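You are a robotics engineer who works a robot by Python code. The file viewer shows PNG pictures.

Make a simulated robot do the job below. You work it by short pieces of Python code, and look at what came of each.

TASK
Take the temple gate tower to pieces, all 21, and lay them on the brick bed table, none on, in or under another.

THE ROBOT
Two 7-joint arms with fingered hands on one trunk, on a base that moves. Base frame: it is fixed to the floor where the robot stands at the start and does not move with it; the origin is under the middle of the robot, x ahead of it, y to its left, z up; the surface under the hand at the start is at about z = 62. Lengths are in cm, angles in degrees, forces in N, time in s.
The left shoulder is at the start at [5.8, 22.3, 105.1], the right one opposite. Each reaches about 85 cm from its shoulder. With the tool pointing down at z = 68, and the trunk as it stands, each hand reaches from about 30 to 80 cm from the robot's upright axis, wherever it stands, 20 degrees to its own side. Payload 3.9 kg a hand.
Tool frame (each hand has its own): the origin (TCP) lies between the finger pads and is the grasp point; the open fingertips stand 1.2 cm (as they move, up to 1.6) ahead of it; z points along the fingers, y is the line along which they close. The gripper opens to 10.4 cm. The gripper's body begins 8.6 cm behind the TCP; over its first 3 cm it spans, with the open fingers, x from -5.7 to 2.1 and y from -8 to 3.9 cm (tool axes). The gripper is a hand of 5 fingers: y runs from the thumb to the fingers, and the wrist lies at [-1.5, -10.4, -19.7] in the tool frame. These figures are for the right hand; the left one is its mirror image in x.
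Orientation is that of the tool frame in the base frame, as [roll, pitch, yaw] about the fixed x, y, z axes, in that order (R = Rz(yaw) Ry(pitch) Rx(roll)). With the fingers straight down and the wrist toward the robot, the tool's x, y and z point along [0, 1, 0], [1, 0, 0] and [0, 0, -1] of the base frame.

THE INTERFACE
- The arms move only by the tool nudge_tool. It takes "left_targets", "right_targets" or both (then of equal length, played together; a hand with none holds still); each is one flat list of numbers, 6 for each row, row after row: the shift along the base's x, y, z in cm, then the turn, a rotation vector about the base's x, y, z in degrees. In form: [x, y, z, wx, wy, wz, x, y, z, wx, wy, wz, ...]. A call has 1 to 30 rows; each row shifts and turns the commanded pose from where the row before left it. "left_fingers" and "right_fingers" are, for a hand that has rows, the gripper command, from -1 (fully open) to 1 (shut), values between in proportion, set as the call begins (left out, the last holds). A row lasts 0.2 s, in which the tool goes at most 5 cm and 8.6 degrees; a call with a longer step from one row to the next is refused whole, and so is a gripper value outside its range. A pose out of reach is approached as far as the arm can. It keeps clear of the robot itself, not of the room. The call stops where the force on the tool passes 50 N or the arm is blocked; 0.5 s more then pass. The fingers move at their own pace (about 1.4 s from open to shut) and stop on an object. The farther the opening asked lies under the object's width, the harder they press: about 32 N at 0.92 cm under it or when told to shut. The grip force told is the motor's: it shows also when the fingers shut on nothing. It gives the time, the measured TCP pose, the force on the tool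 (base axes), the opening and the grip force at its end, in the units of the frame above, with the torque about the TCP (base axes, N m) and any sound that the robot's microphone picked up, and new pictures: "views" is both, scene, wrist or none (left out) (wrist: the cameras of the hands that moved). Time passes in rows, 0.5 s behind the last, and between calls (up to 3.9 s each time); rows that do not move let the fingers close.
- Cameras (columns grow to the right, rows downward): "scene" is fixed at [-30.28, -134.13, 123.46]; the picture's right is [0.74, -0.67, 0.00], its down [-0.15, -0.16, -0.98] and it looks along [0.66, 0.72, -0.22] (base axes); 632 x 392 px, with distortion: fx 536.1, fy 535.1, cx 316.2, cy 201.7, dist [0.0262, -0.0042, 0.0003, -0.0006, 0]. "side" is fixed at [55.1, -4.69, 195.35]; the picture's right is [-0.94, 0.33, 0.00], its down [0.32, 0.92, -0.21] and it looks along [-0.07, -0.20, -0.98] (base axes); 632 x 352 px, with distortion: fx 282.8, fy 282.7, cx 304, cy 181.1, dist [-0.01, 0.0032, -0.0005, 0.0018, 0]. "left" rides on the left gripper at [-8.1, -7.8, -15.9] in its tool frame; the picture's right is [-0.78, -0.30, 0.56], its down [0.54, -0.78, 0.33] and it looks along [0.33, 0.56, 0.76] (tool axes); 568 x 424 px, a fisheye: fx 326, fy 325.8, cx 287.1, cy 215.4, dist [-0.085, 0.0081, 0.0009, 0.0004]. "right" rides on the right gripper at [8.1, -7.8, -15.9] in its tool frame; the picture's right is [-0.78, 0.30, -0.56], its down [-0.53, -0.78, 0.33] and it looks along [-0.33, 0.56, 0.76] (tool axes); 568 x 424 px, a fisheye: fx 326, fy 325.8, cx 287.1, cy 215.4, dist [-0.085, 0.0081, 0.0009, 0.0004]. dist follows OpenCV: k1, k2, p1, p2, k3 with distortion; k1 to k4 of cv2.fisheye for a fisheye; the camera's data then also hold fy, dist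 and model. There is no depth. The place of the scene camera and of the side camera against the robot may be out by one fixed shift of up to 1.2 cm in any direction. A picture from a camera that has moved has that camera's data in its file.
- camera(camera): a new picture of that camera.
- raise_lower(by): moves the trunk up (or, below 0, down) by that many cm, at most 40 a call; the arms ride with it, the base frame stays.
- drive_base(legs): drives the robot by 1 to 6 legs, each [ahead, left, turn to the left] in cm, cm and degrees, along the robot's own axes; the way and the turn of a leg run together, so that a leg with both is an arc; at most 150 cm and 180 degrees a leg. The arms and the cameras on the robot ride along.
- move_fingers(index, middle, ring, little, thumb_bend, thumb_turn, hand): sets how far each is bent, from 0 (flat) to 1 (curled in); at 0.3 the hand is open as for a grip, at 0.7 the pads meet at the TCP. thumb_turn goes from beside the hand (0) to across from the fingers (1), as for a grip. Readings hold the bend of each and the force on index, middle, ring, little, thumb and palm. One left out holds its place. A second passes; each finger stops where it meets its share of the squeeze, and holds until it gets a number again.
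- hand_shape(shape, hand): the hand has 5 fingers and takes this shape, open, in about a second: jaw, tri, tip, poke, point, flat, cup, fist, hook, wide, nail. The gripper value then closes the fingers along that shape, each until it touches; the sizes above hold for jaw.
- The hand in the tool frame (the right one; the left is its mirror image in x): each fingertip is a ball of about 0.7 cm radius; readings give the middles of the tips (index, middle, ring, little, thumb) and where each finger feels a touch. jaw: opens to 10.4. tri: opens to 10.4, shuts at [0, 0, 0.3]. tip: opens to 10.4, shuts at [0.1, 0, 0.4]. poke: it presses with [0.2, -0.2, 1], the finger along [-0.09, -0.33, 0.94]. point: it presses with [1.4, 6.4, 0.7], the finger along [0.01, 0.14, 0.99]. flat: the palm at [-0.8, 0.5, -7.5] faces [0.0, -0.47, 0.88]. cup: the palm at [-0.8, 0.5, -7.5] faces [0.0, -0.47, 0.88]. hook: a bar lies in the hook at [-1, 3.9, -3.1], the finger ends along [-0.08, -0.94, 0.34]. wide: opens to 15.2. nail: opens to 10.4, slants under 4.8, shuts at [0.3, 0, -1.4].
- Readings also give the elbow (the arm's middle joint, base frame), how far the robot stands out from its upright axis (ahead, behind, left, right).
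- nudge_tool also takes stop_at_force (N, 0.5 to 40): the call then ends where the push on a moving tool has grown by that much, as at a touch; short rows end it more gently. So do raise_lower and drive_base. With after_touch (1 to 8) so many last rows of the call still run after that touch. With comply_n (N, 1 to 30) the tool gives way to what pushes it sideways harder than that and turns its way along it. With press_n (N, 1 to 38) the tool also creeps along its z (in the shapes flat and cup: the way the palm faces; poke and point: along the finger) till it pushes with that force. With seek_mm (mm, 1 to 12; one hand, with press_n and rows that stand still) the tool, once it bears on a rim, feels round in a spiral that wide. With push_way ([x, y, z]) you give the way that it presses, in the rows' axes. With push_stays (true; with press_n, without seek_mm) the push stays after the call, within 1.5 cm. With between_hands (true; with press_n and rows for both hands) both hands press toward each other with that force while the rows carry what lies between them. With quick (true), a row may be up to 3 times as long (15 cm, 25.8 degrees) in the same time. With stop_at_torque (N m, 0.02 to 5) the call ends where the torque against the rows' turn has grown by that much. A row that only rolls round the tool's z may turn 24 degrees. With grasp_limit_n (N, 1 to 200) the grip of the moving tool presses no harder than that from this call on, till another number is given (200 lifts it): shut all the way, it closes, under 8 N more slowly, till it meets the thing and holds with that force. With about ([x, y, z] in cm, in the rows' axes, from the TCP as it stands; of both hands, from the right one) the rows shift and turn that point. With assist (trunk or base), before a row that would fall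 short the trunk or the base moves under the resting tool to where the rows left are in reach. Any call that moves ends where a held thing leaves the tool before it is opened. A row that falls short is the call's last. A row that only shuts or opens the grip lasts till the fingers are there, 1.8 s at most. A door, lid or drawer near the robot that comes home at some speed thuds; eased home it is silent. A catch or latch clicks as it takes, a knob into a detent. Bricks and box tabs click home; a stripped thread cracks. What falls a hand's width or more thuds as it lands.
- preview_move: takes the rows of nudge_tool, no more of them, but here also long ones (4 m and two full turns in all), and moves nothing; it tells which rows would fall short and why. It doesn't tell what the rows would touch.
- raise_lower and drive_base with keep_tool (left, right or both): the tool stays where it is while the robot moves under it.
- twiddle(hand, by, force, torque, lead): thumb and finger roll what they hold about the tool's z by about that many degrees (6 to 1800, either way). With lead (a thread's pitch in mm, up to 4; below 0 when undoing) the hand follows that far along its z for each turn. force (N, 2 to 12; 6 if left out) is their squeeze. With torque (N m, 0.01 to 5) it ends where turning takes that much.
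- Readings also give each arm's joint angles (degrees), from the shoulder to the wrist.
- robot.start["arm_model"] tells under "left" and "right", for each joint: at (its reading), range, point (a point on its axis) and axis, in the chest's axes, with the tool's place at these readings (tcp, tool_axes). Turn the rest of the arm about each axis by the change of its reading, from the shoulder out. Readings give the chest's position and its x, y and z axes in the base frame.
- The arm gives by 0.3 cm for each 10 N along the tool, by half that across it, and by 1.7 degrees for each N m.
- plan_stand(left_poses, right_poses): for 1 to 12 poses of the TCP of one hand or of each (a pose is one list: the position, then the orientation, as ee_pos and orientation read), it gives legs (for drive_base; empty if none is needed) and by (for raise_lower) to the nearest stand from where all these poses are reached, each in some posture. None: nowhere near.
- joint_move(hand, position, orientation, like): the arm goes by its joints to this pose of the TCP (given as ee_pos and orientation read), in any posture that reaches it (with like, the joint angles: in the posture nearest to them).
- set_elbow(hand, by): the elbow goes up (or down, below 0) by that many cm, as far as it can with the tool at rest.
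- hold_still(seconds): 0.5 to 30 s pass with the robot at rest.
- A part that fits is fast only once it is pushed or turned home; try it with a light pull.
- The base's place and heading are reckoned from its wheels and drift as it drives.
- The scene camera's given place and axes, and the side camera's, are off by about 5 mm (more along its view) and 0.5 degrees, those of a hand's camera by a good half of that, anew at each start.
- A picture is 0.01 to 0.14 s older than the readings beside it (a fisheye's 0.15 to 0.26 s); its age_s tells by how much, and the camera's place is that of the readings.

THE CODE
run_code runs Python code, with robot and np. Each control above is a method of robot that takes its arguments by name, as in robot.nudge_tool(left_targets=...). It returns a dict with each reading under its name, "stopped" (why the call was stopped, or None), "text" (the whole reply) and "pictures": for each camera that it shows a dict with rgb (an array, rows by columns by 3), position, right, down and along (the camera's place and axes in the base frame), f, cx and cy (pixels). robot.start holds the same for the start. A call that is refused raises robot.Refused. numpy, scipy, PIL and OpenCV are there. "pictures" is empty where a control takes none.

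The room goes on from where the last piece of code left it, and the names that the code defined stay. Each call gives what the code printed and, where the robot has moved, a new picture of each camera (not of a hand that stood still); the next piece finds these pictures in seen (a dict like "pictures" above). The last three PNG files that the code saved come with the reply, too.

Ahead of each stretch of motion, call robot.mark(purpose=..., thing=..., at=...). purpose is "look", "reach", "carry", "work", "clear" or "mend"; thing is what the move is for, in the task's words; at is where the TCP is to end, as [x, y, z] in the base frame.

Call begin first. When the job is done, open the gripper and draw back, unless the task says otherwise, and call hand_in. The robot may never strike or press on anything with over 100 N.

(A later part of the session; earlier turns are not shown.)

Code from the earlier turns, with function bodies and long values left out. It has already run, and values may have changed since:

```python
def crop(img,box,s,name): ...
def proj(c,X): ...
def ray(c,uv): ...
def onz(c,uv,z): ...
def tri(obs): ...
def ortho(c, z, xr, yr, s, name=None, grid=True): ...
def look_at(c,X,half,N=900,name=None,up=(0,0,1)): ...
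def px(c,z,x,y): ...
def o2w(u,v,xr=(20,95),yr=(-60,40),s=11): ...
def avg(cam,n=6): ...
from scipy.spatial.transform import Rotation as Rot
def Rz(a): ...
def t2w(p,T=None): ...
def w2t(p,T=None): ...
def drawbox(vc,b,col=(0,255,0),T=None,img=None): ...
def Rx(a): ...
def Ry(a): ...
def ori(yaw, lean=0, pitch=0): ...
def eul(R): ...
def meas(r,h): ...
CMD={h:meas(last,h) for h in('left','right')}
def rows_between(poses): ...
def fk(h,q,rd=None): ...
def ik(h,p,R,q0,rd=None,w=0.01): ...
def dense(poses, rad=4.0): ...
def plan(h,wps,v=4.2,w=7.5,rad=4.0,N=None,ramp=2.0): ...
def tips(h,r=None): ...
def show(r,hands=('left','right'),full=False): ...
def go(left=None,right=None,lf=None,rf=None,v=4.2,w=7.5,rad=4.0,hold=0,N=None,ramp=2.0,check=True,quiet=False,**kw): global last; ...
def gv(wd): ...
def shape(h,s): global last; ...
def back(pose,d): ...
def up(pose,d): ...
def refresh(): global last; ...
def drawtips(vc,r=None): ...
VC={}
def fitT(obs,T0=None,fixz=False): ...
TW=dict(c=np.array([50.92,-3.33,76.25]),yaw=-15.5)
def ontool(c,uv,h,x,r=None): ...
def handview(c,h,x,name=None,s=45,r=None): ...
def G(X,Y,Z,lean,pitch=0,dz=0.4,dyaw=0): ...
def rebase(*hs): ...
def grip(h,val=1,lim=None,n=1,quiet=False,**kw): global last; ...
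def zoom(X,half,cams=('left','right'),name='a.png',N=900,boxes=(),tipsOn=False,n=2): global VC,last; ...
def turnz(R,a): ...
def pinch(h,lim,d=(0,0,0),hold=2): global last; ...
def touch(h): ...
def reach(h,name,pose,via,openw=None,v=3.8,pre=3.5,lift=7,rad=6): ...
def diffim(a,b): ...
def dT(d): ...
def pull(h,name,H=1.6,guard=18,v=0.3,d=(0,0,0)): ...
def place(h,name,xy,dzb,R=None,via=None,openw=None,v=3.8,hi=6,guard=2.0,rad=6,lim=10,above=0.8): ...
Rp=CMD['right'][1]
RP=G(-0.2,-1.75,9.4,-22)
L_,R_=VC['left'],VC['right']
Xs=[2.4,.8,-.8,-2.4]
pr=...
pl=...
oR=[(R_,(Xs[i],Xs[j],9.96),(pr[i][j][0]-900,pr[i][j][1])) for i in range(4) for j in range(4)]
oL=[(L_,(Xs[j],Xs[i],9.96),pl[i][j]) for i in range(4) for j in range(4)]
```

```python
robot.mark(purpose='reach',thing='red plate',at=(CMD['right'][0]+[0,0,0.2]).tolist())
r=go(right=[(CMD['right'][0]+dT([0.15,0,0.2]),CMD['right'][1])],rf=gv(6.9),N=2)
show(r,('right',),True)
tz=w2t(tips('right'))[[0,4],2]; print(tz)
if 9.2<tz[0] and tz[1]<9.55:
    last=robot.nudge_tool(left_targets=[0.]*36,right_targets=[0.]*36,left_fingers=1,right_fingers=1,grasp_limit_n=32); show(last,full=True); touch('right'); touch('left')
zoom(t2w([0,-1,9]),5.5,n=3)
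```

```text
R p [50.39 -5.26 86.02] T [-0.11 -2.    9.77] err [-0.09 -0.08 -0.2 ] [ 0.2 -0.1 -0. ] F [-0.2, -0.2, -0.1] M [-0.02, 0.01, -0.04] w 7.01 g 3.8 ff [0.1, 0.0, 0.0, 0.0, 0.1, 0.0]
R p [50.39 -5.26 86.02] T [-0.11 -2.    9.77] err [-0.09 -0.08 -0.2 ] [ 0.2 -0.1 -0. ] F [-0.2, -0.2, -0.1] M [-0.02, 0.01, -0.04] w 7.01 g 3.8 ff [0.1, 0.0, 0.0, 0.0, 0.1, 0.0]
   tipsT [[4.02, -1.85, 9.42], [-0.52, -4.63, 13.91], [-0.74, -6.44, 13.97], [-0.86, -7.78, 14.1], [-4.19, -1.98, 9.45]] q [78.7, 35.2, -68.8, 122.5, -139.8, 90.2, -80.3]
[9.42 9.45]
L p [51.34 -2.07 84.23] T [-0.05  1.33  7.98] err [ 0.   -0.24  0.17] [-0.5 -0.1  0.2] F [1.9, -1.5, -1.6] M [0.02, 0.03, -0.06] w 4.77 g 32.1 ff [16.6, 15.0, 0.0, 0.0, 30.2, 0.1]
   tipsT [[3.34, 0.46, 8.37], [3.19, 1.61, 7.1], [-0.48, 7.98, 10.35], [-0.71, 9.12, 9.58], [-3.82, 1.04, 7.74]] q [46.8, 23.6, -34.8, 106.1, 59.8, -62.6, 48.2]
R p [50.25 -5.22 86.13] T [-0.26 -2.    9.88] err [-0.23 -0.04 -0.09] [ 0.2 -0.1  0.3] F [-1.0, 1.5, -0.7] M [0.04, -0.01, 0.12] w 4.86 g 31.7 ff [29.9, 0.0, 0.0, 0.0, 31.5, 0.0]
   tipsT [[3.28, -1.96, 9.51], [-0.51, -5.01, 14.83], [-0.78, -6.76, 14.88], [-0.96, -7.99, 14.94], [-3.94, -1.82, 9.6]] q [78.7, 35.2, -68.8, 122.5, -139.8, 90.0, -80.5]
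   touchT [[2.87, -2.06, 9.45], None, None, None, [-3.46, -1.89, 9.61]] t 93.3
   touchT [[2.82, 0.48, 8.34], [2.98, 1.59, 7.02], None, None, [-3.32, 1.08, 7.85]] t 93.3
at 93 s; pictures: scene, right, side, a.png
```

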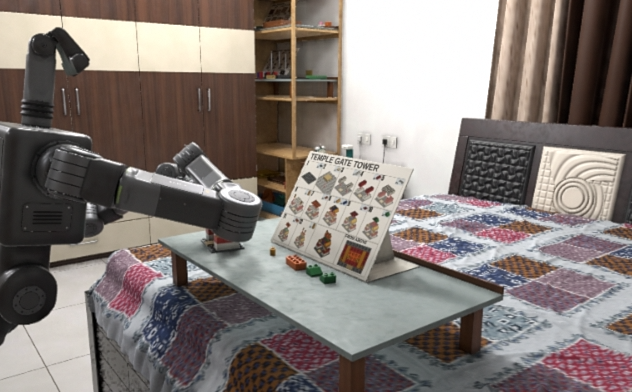

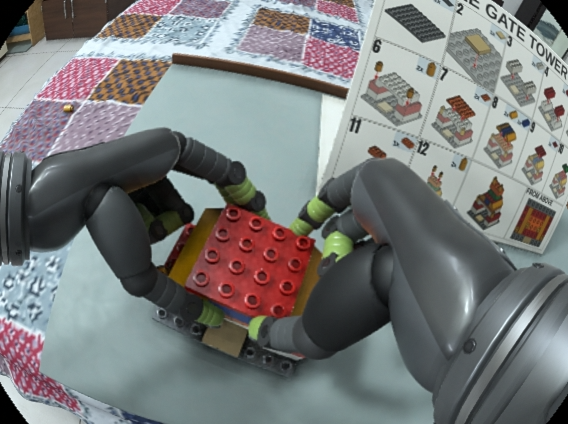

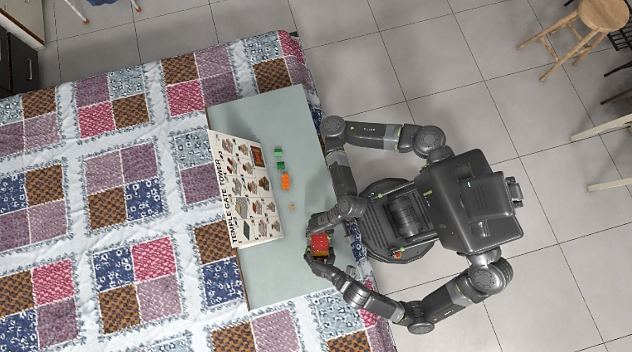

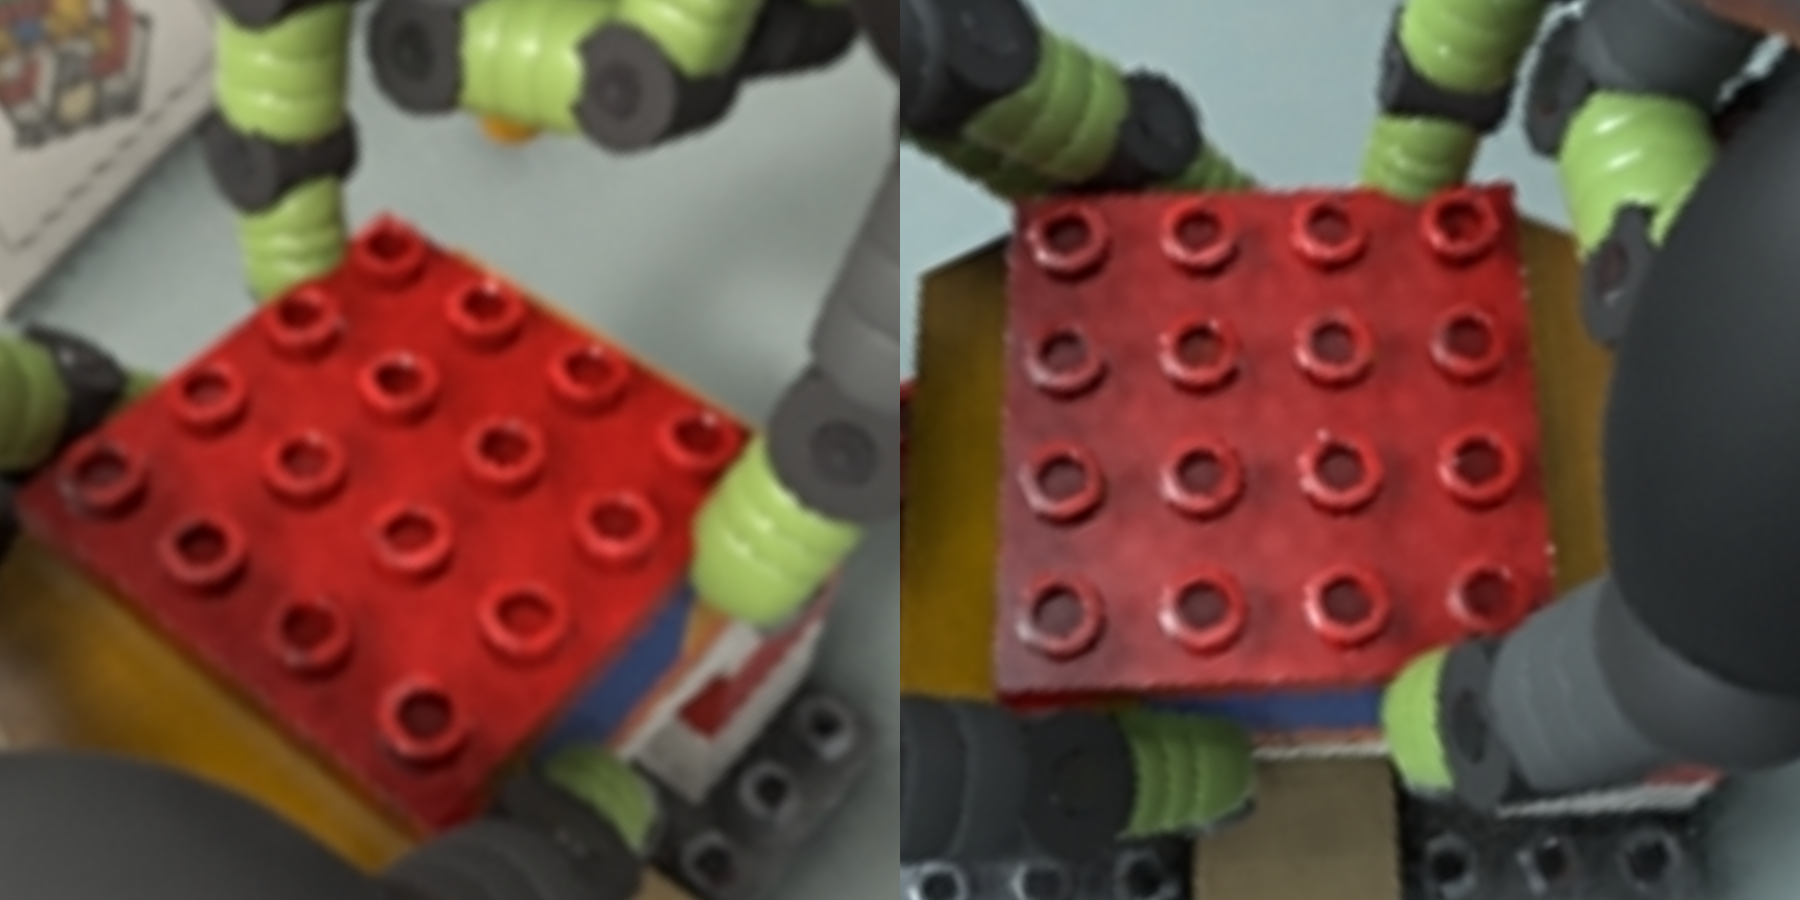

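```python
def arc(pose,pivotT,axisT,ang,n=4,lift=0):
    piv=t2w(pivotT); ax=dT(axisT); out=[]
    for k in range(1,n+1):
        Q_=Rot.from_rotvec(ax*np.radians(ang*k/n)).as_matrix()
        out.append((piv+Q_@(pose[0]-piv)+[0,0,lift*k/n],Q_@pose[1]))
    return out
def peel(h,name,pivotT,axisT,ang,lift=0.0,guard=25,w=1.4,**kw):
    wps=arc(CMD[h],pivotT,axisT,ang,lift=lift)
    robot.mark(purpose='work',thing=name,at=wps[-1][0].tolist())
    r=go(**{h:wps},v=0.25,w=w,ramp=0.7,rad=0.05,stop_at_force=guard,quiet=True,**kw)
    show(r,full=True); touch('right'); touch('left'); return r
r=peel('right','red plate',(-3.45,-2,9.0),(0,1,0),-9,lift=0.15)
zoom(t2w([0,-1,9]),5.5,n=2)
```

```text
L p [51.53 -2.02 84.25] T [0.12 1.43 8.  ] err [ 0.19 -0.19  0.19] [-0.5 -0.2  0.3] F [4.2, -1.5, 0.7] M [-0.01, -0.04, -0.14] w 4.79 g 32.0 ff [17.6, 15.8, 0.0, 0.0, 28.7, 0.0]
   tipsT [[3.6, 0.52, 8.38], [3.5, 1.73, 7.06], [-0.32, 8.08, 10.37], [-0.55, 9.22, 9.6], [-3.48, 1.08, 7.84]] q [46.8, 23.7, -34.6, 106.1, 59.8, -62.4, 48.1]
R p [50.09 -5.23 86.65] T [-0.41 -2.05 10.4 ] err [-0.2  -0.1  -0.24] [0.2 0.2 0.6] F [-4.0, 3.3, -2.0] M [0.0, 0.12, 0.29] w 3.9 g 32.1 ff [164.9, 0.0, 0.0, 0.1, 30.4, 0.0]
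   tipsT [[2.08, -1.9, 10.49], [-1.32, -5.13, 15.45], [-1.51, -6.84, 15.52], [-1.75, -8.15, 15.47], [-3.62, -1.97, 9.53]] q [78.8, 35.2, -72.2, 127.2, -149.7, 91.5, -78.6]
   touchT [[2.41, -1.8, 9.94], None, None, None, [-3.14, -1.94, 9.66]] t 95.4
   touchT [[3.2, 0.52, 8.45], [3.18, 1.69, 7.09], None, None, [-3.19, 1.07, 7.9]] t 95.4
at 95 s; pictures: scene, right, side, a.png
```

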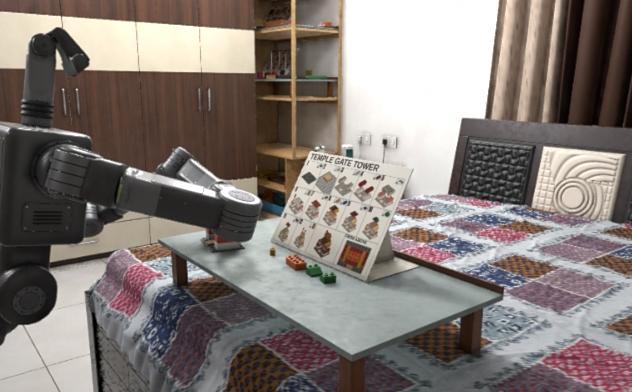

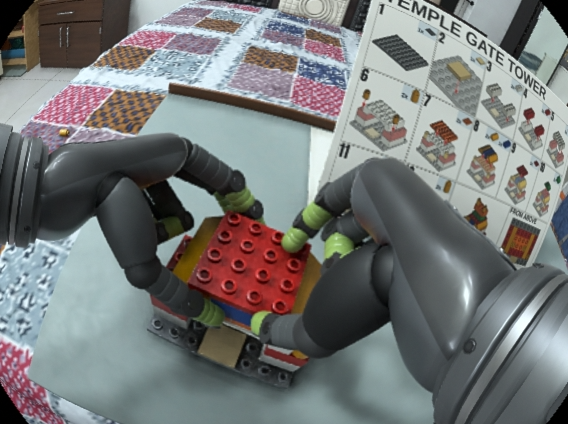

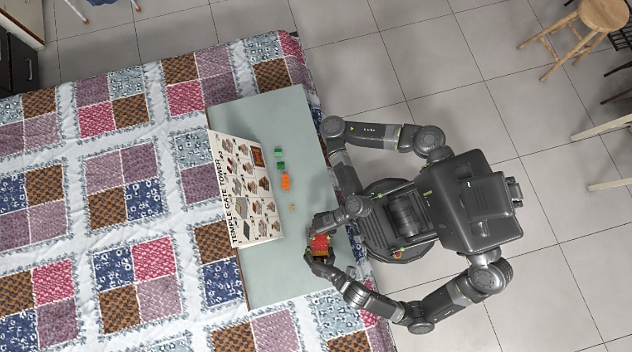

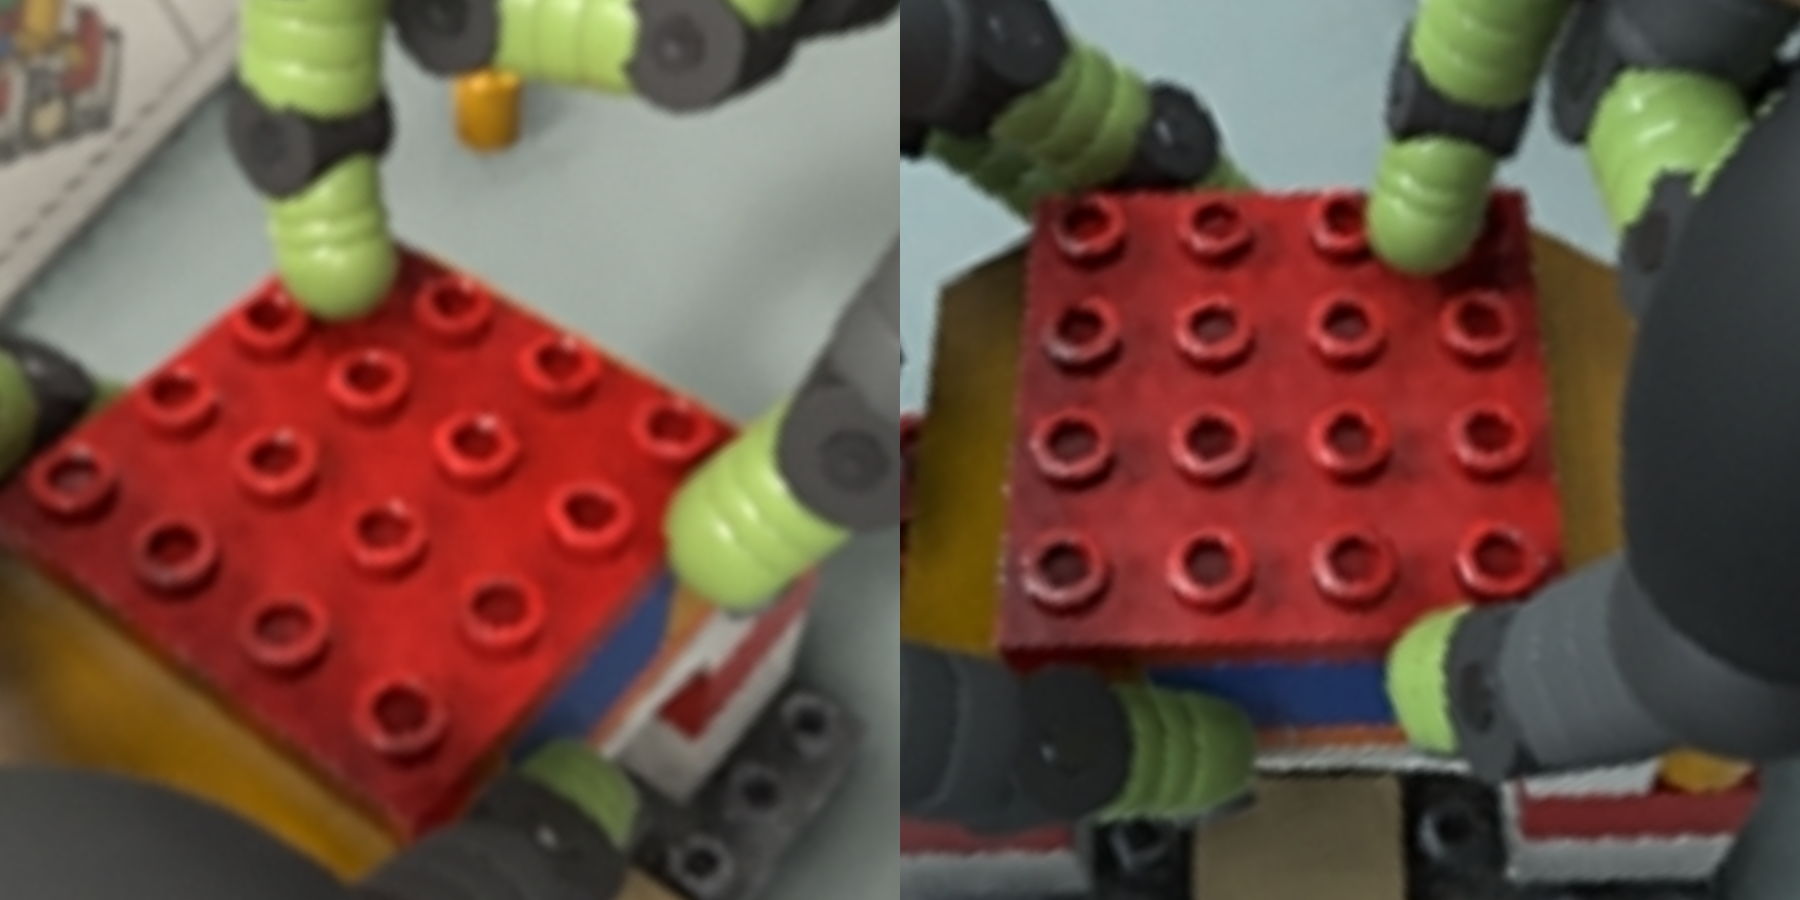

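```python
robot.mark(purpose='mend',thing='red plate',at=CMD['right'][0].tolist())
r=grip('right',gv(8.0)); touch('right'); show(r,('left',),True)
zoom(t2w([0,-1,9]),5.5,n=2,boxes=('rplate',))
```

```text
R p [49.96 -5.21 86.72] T [-0.54 -2.07 10.47] err [-0.33 -0.08 -0.17] [0.1 0.5 1.3] F [-0.9, -0.1, 0.0] M [-0.03, -0.01, -0.01] w 7.8 g 0.1 ff [0.0, 0.0, 0.0, 0.1, 0.0, 0.0]
   tipsT [[4.42, -1.78, 10.82], [-1.53, -4.73, 14.35], [-1.83, -6.42, 14.52], [-1.87, -7.73, 14.74], [-5.24, -2.0, 9.51]] q [78.8, 35.4, -72.1, 127.4, -149.4, 91.2, -78.9]
L p [51.42 -2.07 84.23] T [0.03 1.35 7.98] err [ 0.08 -0.24  0.17] [-0.5  0.1  0.4] F [-0.1, 0.2, -0.8] M [0.01, -0.02, -0.04] w 4.75 g 32.5 ff [17.2, 14.7, 0.1, 0.0, 32.1, 0.0]
   tipsT [[3.51, 0.45, 8.35], [3.41, 1.55, 7.15], [-0.41, 8.01, 10.34], [-0.65, 9.15, 9.57], [-3.71, 1.17, 7.72]] q [46.6, 23.7, -34.7, 106.3, 59.6, -62.5, 48.3]
at 98 s; pictures: scene, right, side, a.png
```

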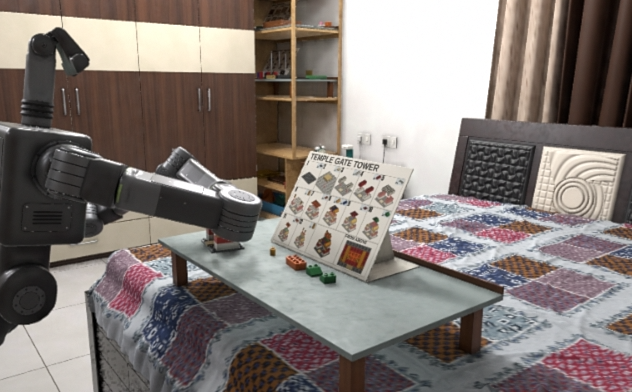

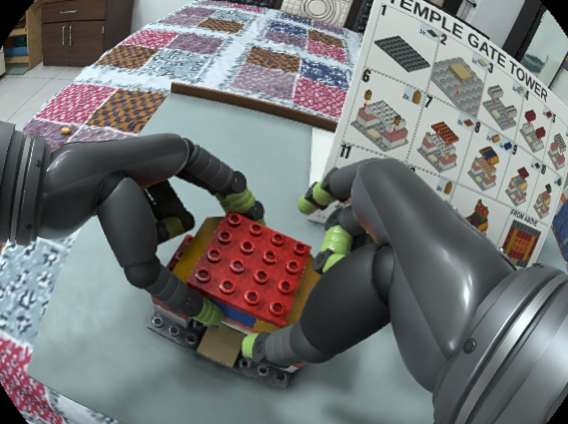

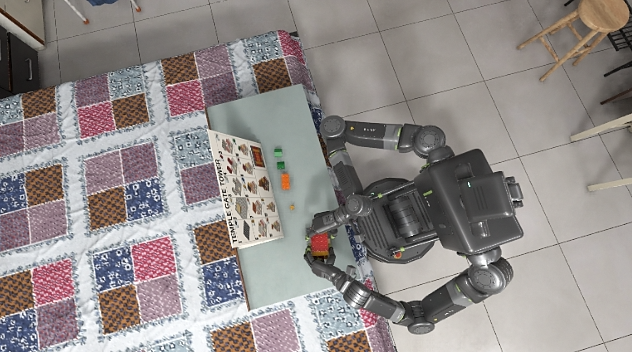

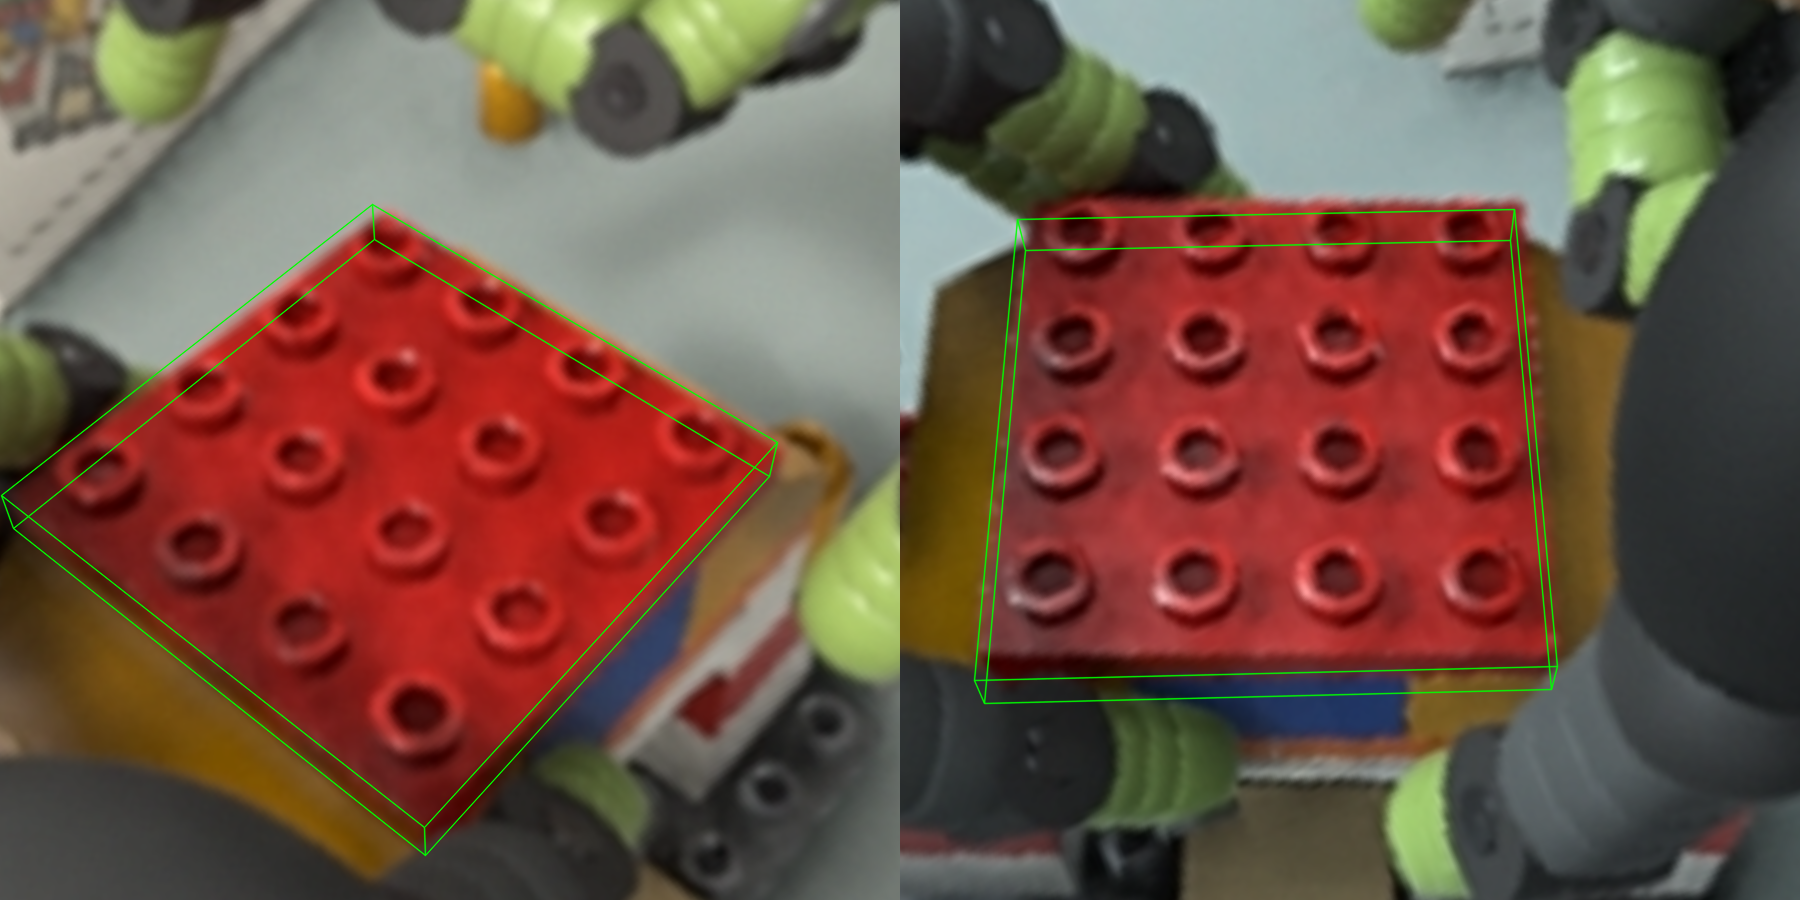

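```python
rebase('right')
RP=G(-0.1,-2.5,9.17,-22,pitch=1.0,dz=0.37)
robot.mark(purpose='mend',thing='red plate',at=RP[0].tolist())
r=go(right=[RP],rf=gv(7.2),v=0.6,w=2.5,ramp=1.5)
show(r,('right',),True)
```

```text
R p [50.45 -5.82 85.83] T [ 0.09 -2.53  9.58] err [0.22 0.06 0.07] [-0.4 -0.7 -1.2] F [0.1, -0.3, -0.7] M [0.0, 0.01, -0.06] w 7.03 g 0.0 ff [0.0, 0.1, 0.1, 0.1, 0.0, 0.1]
R p [50.45 -5.82 85.83] T [ 0.09 -2.53  9.58] err [0.22 0.06 0.07] [-0.4 -0.7 -1.2] F [0.1, -0.3, -0.7] M [0.0, 0.01, -0.06] w 7.03 g 0.0 ff [0.0, 0.1, 0.1, 0.1, 0.0, 0.1]
   tipsT [[4.41, -2.48, 9.33], [-0.56, -5.13, 13.57], [-0.92, -6.82, 13.77], [-0.97, -8.25, 13.97], [-4.28, -2.31, 9.1]] q [78.5, 35.6, -69.7, 123.4, -142.3, 91.1, -78.8]
at 100 s; pictures: scene, right, side
```

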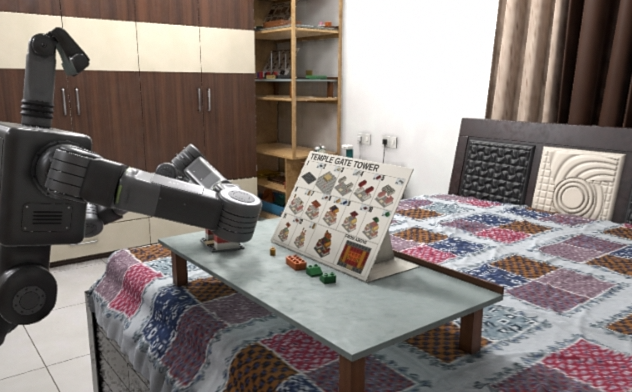

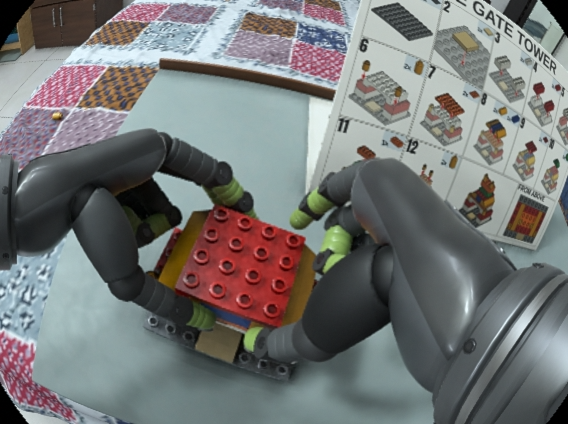

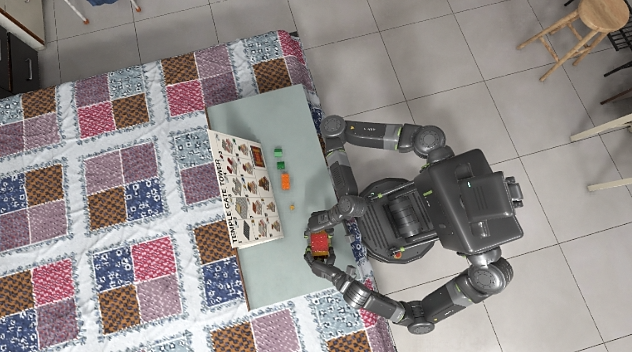

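```python
def adjust(h,d=(0,0,0),rv=(0,0,0),**kw):
    p,R=CMD[h]; return go(**{h:[(p+dT(d),Rot.from_rotvec(dT(rv),degrees=True).as_matrix()@R)]},**kw)
r=adjust('right',(-0.15,0,-0.06),(0,1.2,1.0),N=1,ramp=0.2,hold=6,rf=gv(4.9),quiet=True)
show(r,full=True); touch('right')
zoom(t2w([0,-1,9]),5.5,n=2)
```

```text
L p [51.46 -2.07 84.28] T [0.06 1.36 8.03] err [ 0.12 -0.24  0.22] [-0.5  0.1  0.4] F [0.7, -1.1, -0.4] M [-0.01, 0.02, 0.03] w 4.72 g 31.8 ff [18.2, 14.9, 0.0, 0.0, 32.0, 0.0]
   tipsT [[3.51, 0.6, 8.45], [3.36, 1.61, 7.08], [-0.37, 8.02, 10.39], [-0.61, 9.16, 9.62], [-3.67, 1.14, 7.83]] q [46.7, 23.7, -34.7, 106.2, 59.6, -62.6, 48.4]
R p [50.31 -5.71 85.77] T [-0.07 -2.46  9.52] err [0.23 0.13 0.07] [-0.1 -0.4 -1.4] F [-1.0, 1.4, -0.1] M [-0.03, -0.05, 0.01] w 5.62 g 27.0 ff [16.8, 0.0, 0.1, 0.0, 17.5, 0.0]
   tipsT [[3.31, -2.34, 9.19], [-0.23, -5.47, 14.63], [-0.67, -7.32, 14.7], [-0.74, -8.51, 14.63], [-3.93, -2.29, 9.19]] q [78.5, 35.8, -69.2, 122.9, -140.5, 90.3, -79.6]
   touchT [[3.01, -2.39, 9.18], None, None, None, [-3.37, -2.29, 9.23]] t 101.8
at 102 s; pictures: scene, right, side, a.png
```

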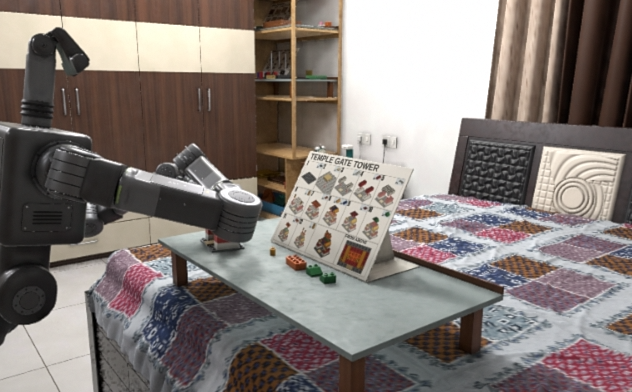

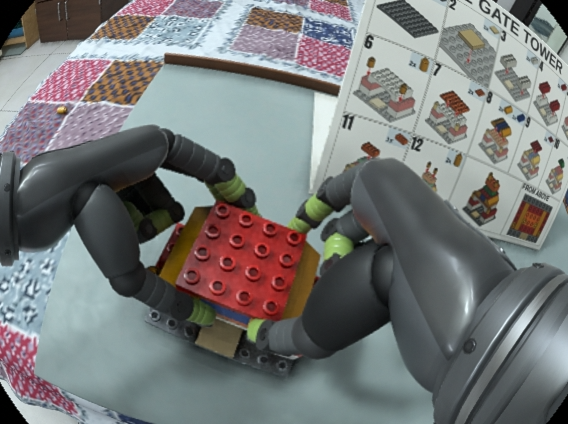

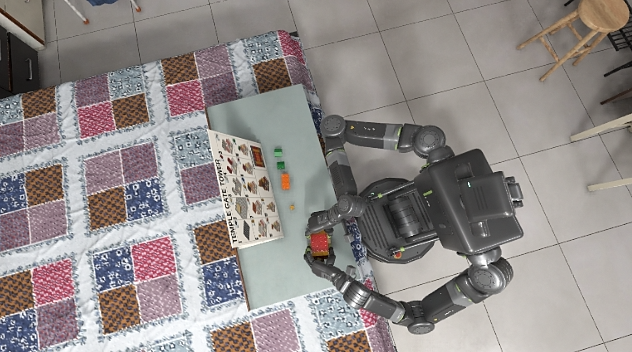

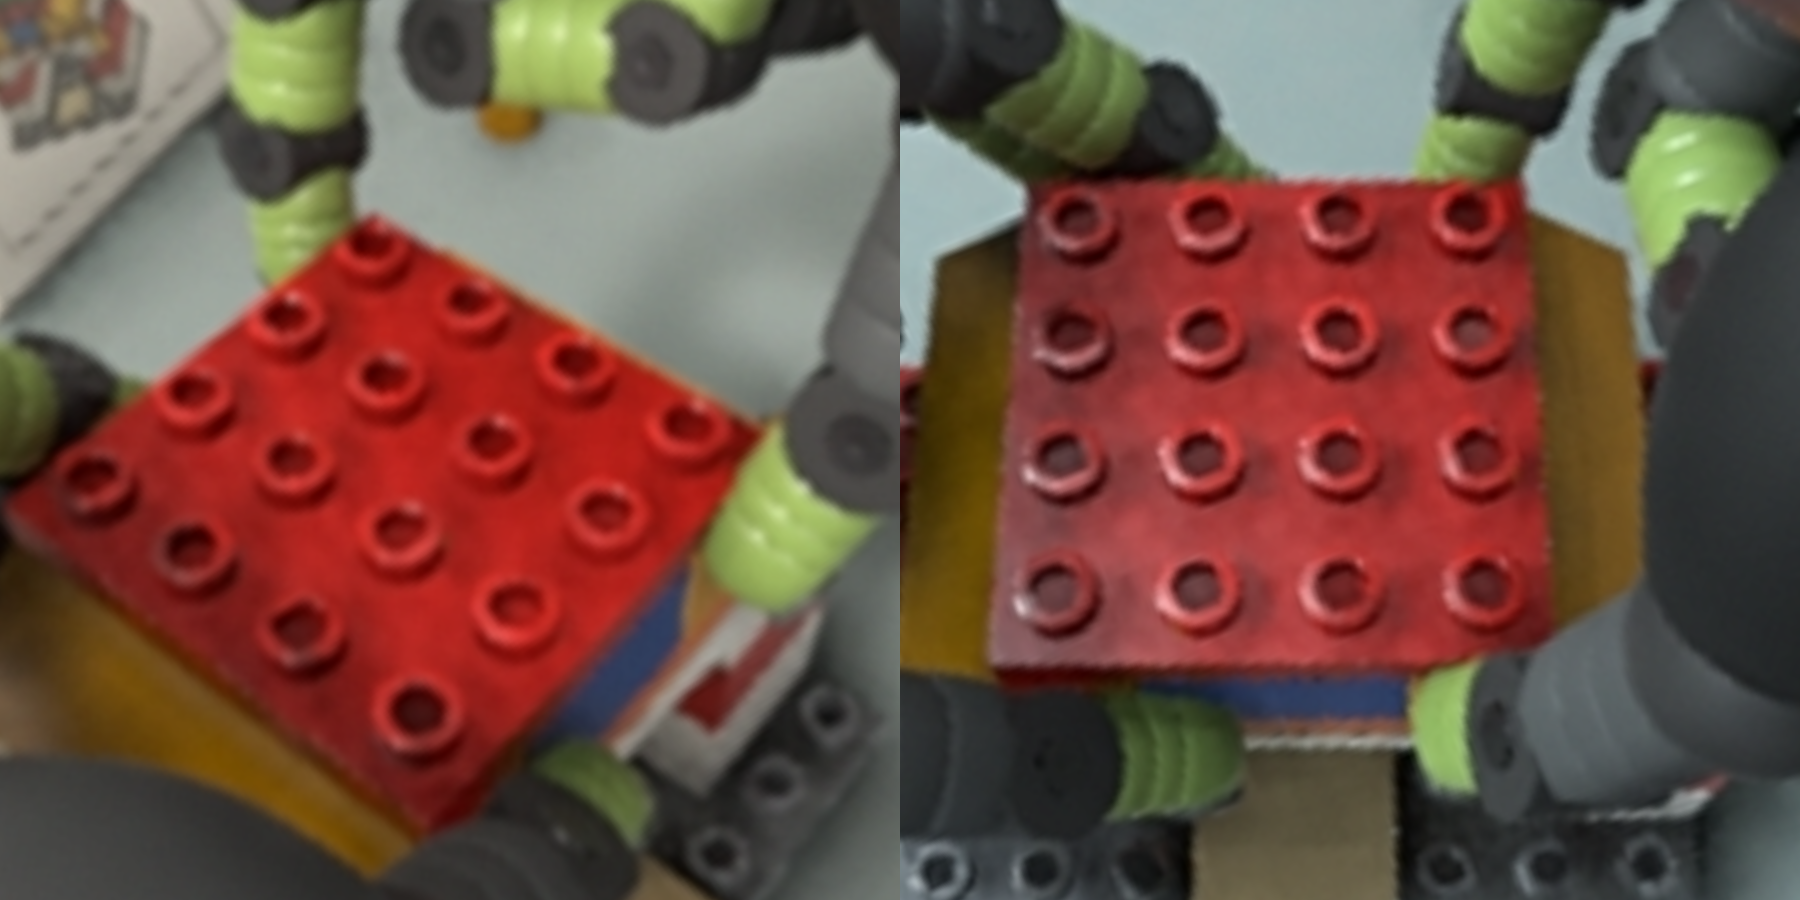

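```python
robot.mark(purpose='work',thing='red plate',at=(CMD['right'][0]+[0,0,1.2]).tolist())
r=grip('right',gv(4.3),quiet=True); show(r,('right',)); touch('right')
r=go(left=[up(CMD['left'],-0.3)],right=[(CMD['right'][0]+dT([0,0.1,1.1]),CMD['right'][1])],v=0.2,ramp=0.7,stop_at_force=28,quiet=True)
show(r,full=True); touch('right'); touch('left')
zoom(t2w([0,-1,9]),5.5,n=2)
```

```text
R p [50.29 -5.72 85.73] T [-0.09 -2.47  9.48] err [0.21 0.12 0.03] [-0.2 -0.6 -1.6] F [-2.4, -0.8, 1.1] M [-0.03, -0.12, -0.1] w 4.93 g 23.5 ff [25.3, 0.0, 0.0, 0.1, 26.6, 0.0]
   touchT [[2.99, -2.16, 9.08], None, None, None, [-3.33, -2.22, 9.11]] t 102.7
L p [51.51 -2.03 84.41] T [0.1  1.41 8.16] err [ 0.17 -0.2   0.65] [-1.  -0.1  0.5] F [0.0, 0.2, 8.8] M [-0.06, 0.07, 0.07] w 4.66 g 31.8 ff [18.0, 14.1, 0.0, 0.0, 32.7, 0.0]
   tipsT [[3.58, 0.53, 8.7], [3.47, 1.72, 7.23], [-0.36, 8.09, 10.47], [-0.59, 9.22, 9.69], [-3.64, 1.17, 8.0]] q [46.6, 23.6, -34.5, 106.3, 59.8, -62.2, 48.4]
R p [50.21 -5.71 86.55] T [-0.17 -2.48 10.3 ] err [ 0.1   0.03 -0.25] [-0.2 -0.6 -1.5] F [0.7, 1.7, -8.0] M [-0.04, -0.08, -0.05] w 4.97 g 24.0 ff [22.7, 0.0, 0.1, 0.0, 21.9, 0.1]
   tipsT [[3.2, -2.46, 9.93], [-0.35, -5.5, 15.41], [-0.79, -7.34, 15.48], [-0.79, -8.56, 15.42], [-3.76, -2.32, 9.99]] q [79.4, 35.5, -68.7, 123.1, -139.6, 91.2, -79.6]
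   touchT [[2.99, -2.5, 9.93], None, None, None, [-3.35, -2.34, 9.97]] t 104.6
   touchT [[3.06, 0.52, 8.7], [3.09, 1.62, 7.2], None, None, [-3.21, 1.18, 7.95]] t 104.6
at 105 s; pictures: scene, right, side, a.png
```

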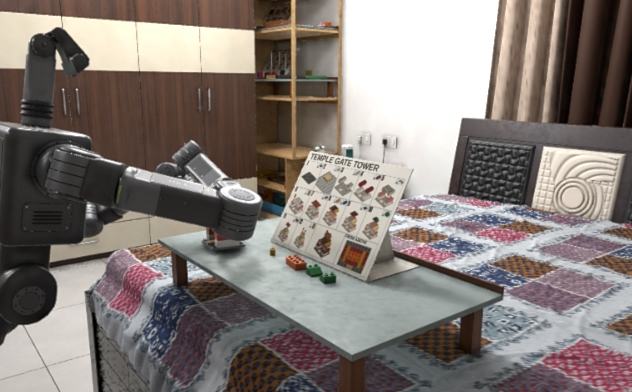

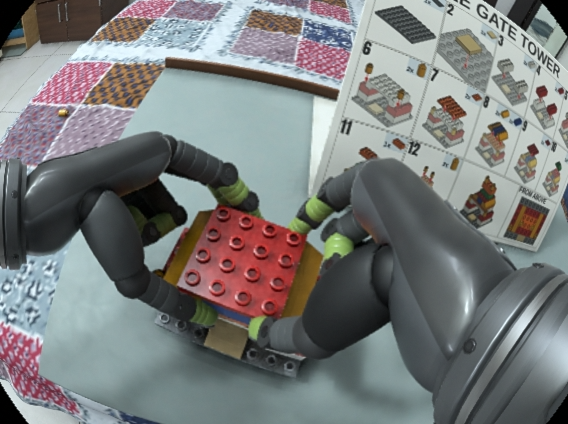

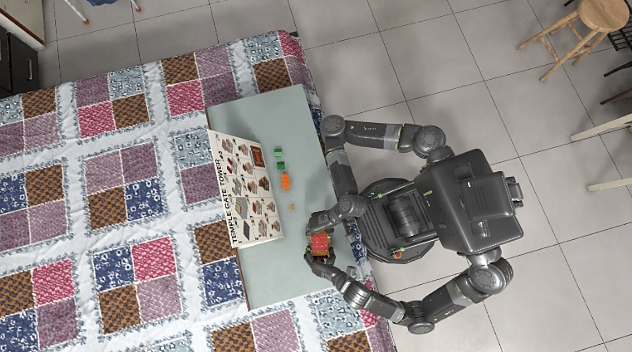

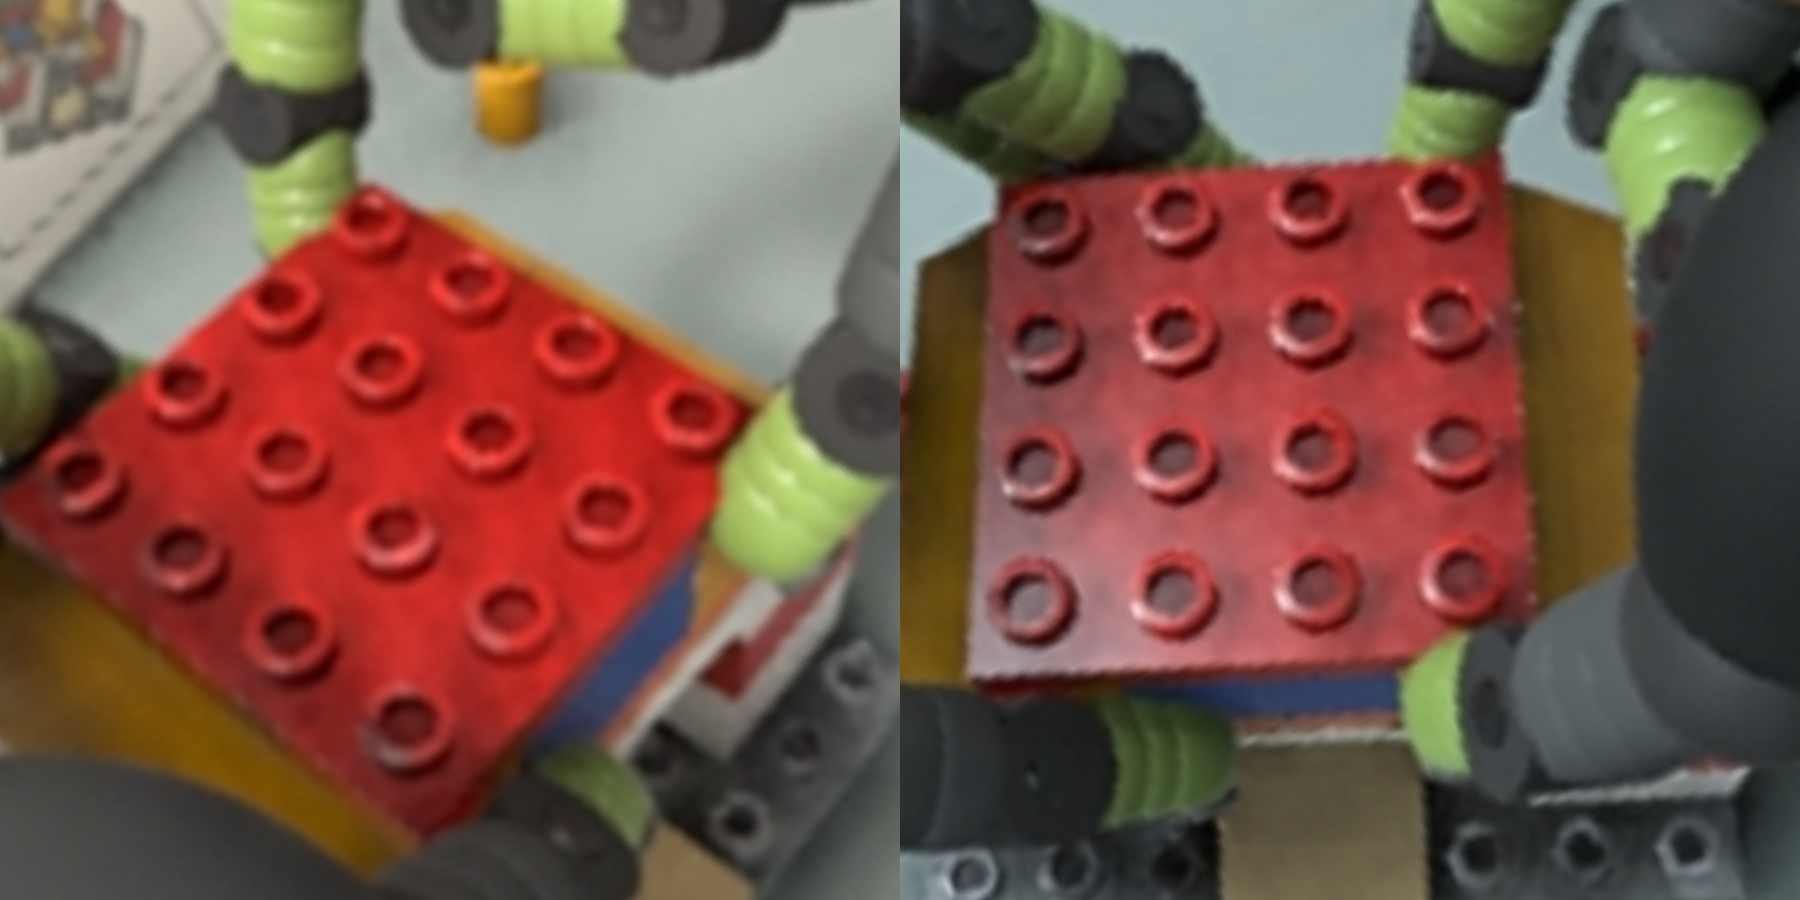

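```python
r=go(left=[up(CMD['left'],-0.6)],right=[(CMD['right'][0]+dT([0,0,0.15]),CMD['right'][1])],v=0.15,ramp=0.7,stop_at_force=22,quiet=True)
show(r,full=True); touch('right'); touch('left')
zoom(t2w([0,-1,8]),7,n=2)
```

```text
L p [51.48 -2.05 84.25] T [0.08 1.38 8.  ] err [ 0.14 -0.22  1.09] [-1.3 -0.5  0.4] F [1.2, 1.5, 15.8] M [-0.11, -0.03, 0.07] w 4.66 g 32.2 ff [18.5, 13.3, 0.0, 0.0, 31.5, 0.0]
   tipsT [[3.49, 0.36, 8.64], [3.37, 1.57, 7.13], [-0.39, 8.07, 10.28], [-0.62, 9.2, 9.49], [-3.75, 0.95, 7.95]] q [46.2, 23.6, -34.5, 106.1, 59.8, -61.4, 47.6]
R p [50.25 -5.76 86.67] T [-0.12 -2.52 10.42] err [ 0.14 -0.02 -0.28] [-0.2 -0.5 -1.3] F [-1.6, -0.4, -11.5] M [-0.04, -0.03, -0.06] w 4.97 g 22.8 ff [21.9, 0.0, 0.0, 0.0, 22.5, 0.1]
   tipsT [[3.25, -2.49, 10.04], [-0.28, -5.53, 15.53], [-0.72, -7.38, 15.6], [-0.72, -8.6, 15.54], [-3.62, -2.56, 10.02]] q [79.5, 35.5, -68.6, 122.8, -139.4, 91.0, -79.9]
   touchT [[2.93, -2.54, 10.05], None, None, None, [-3.31, -2.52, 10.07]] t 106.1
   touchT [[3.06, 0.4, 8.71], [3.14, 1.58, 7.26], None, None, [-3.23, 1.03, 7.92]] t 106.1
at 106 s; pictures: scene, side, a.png
```

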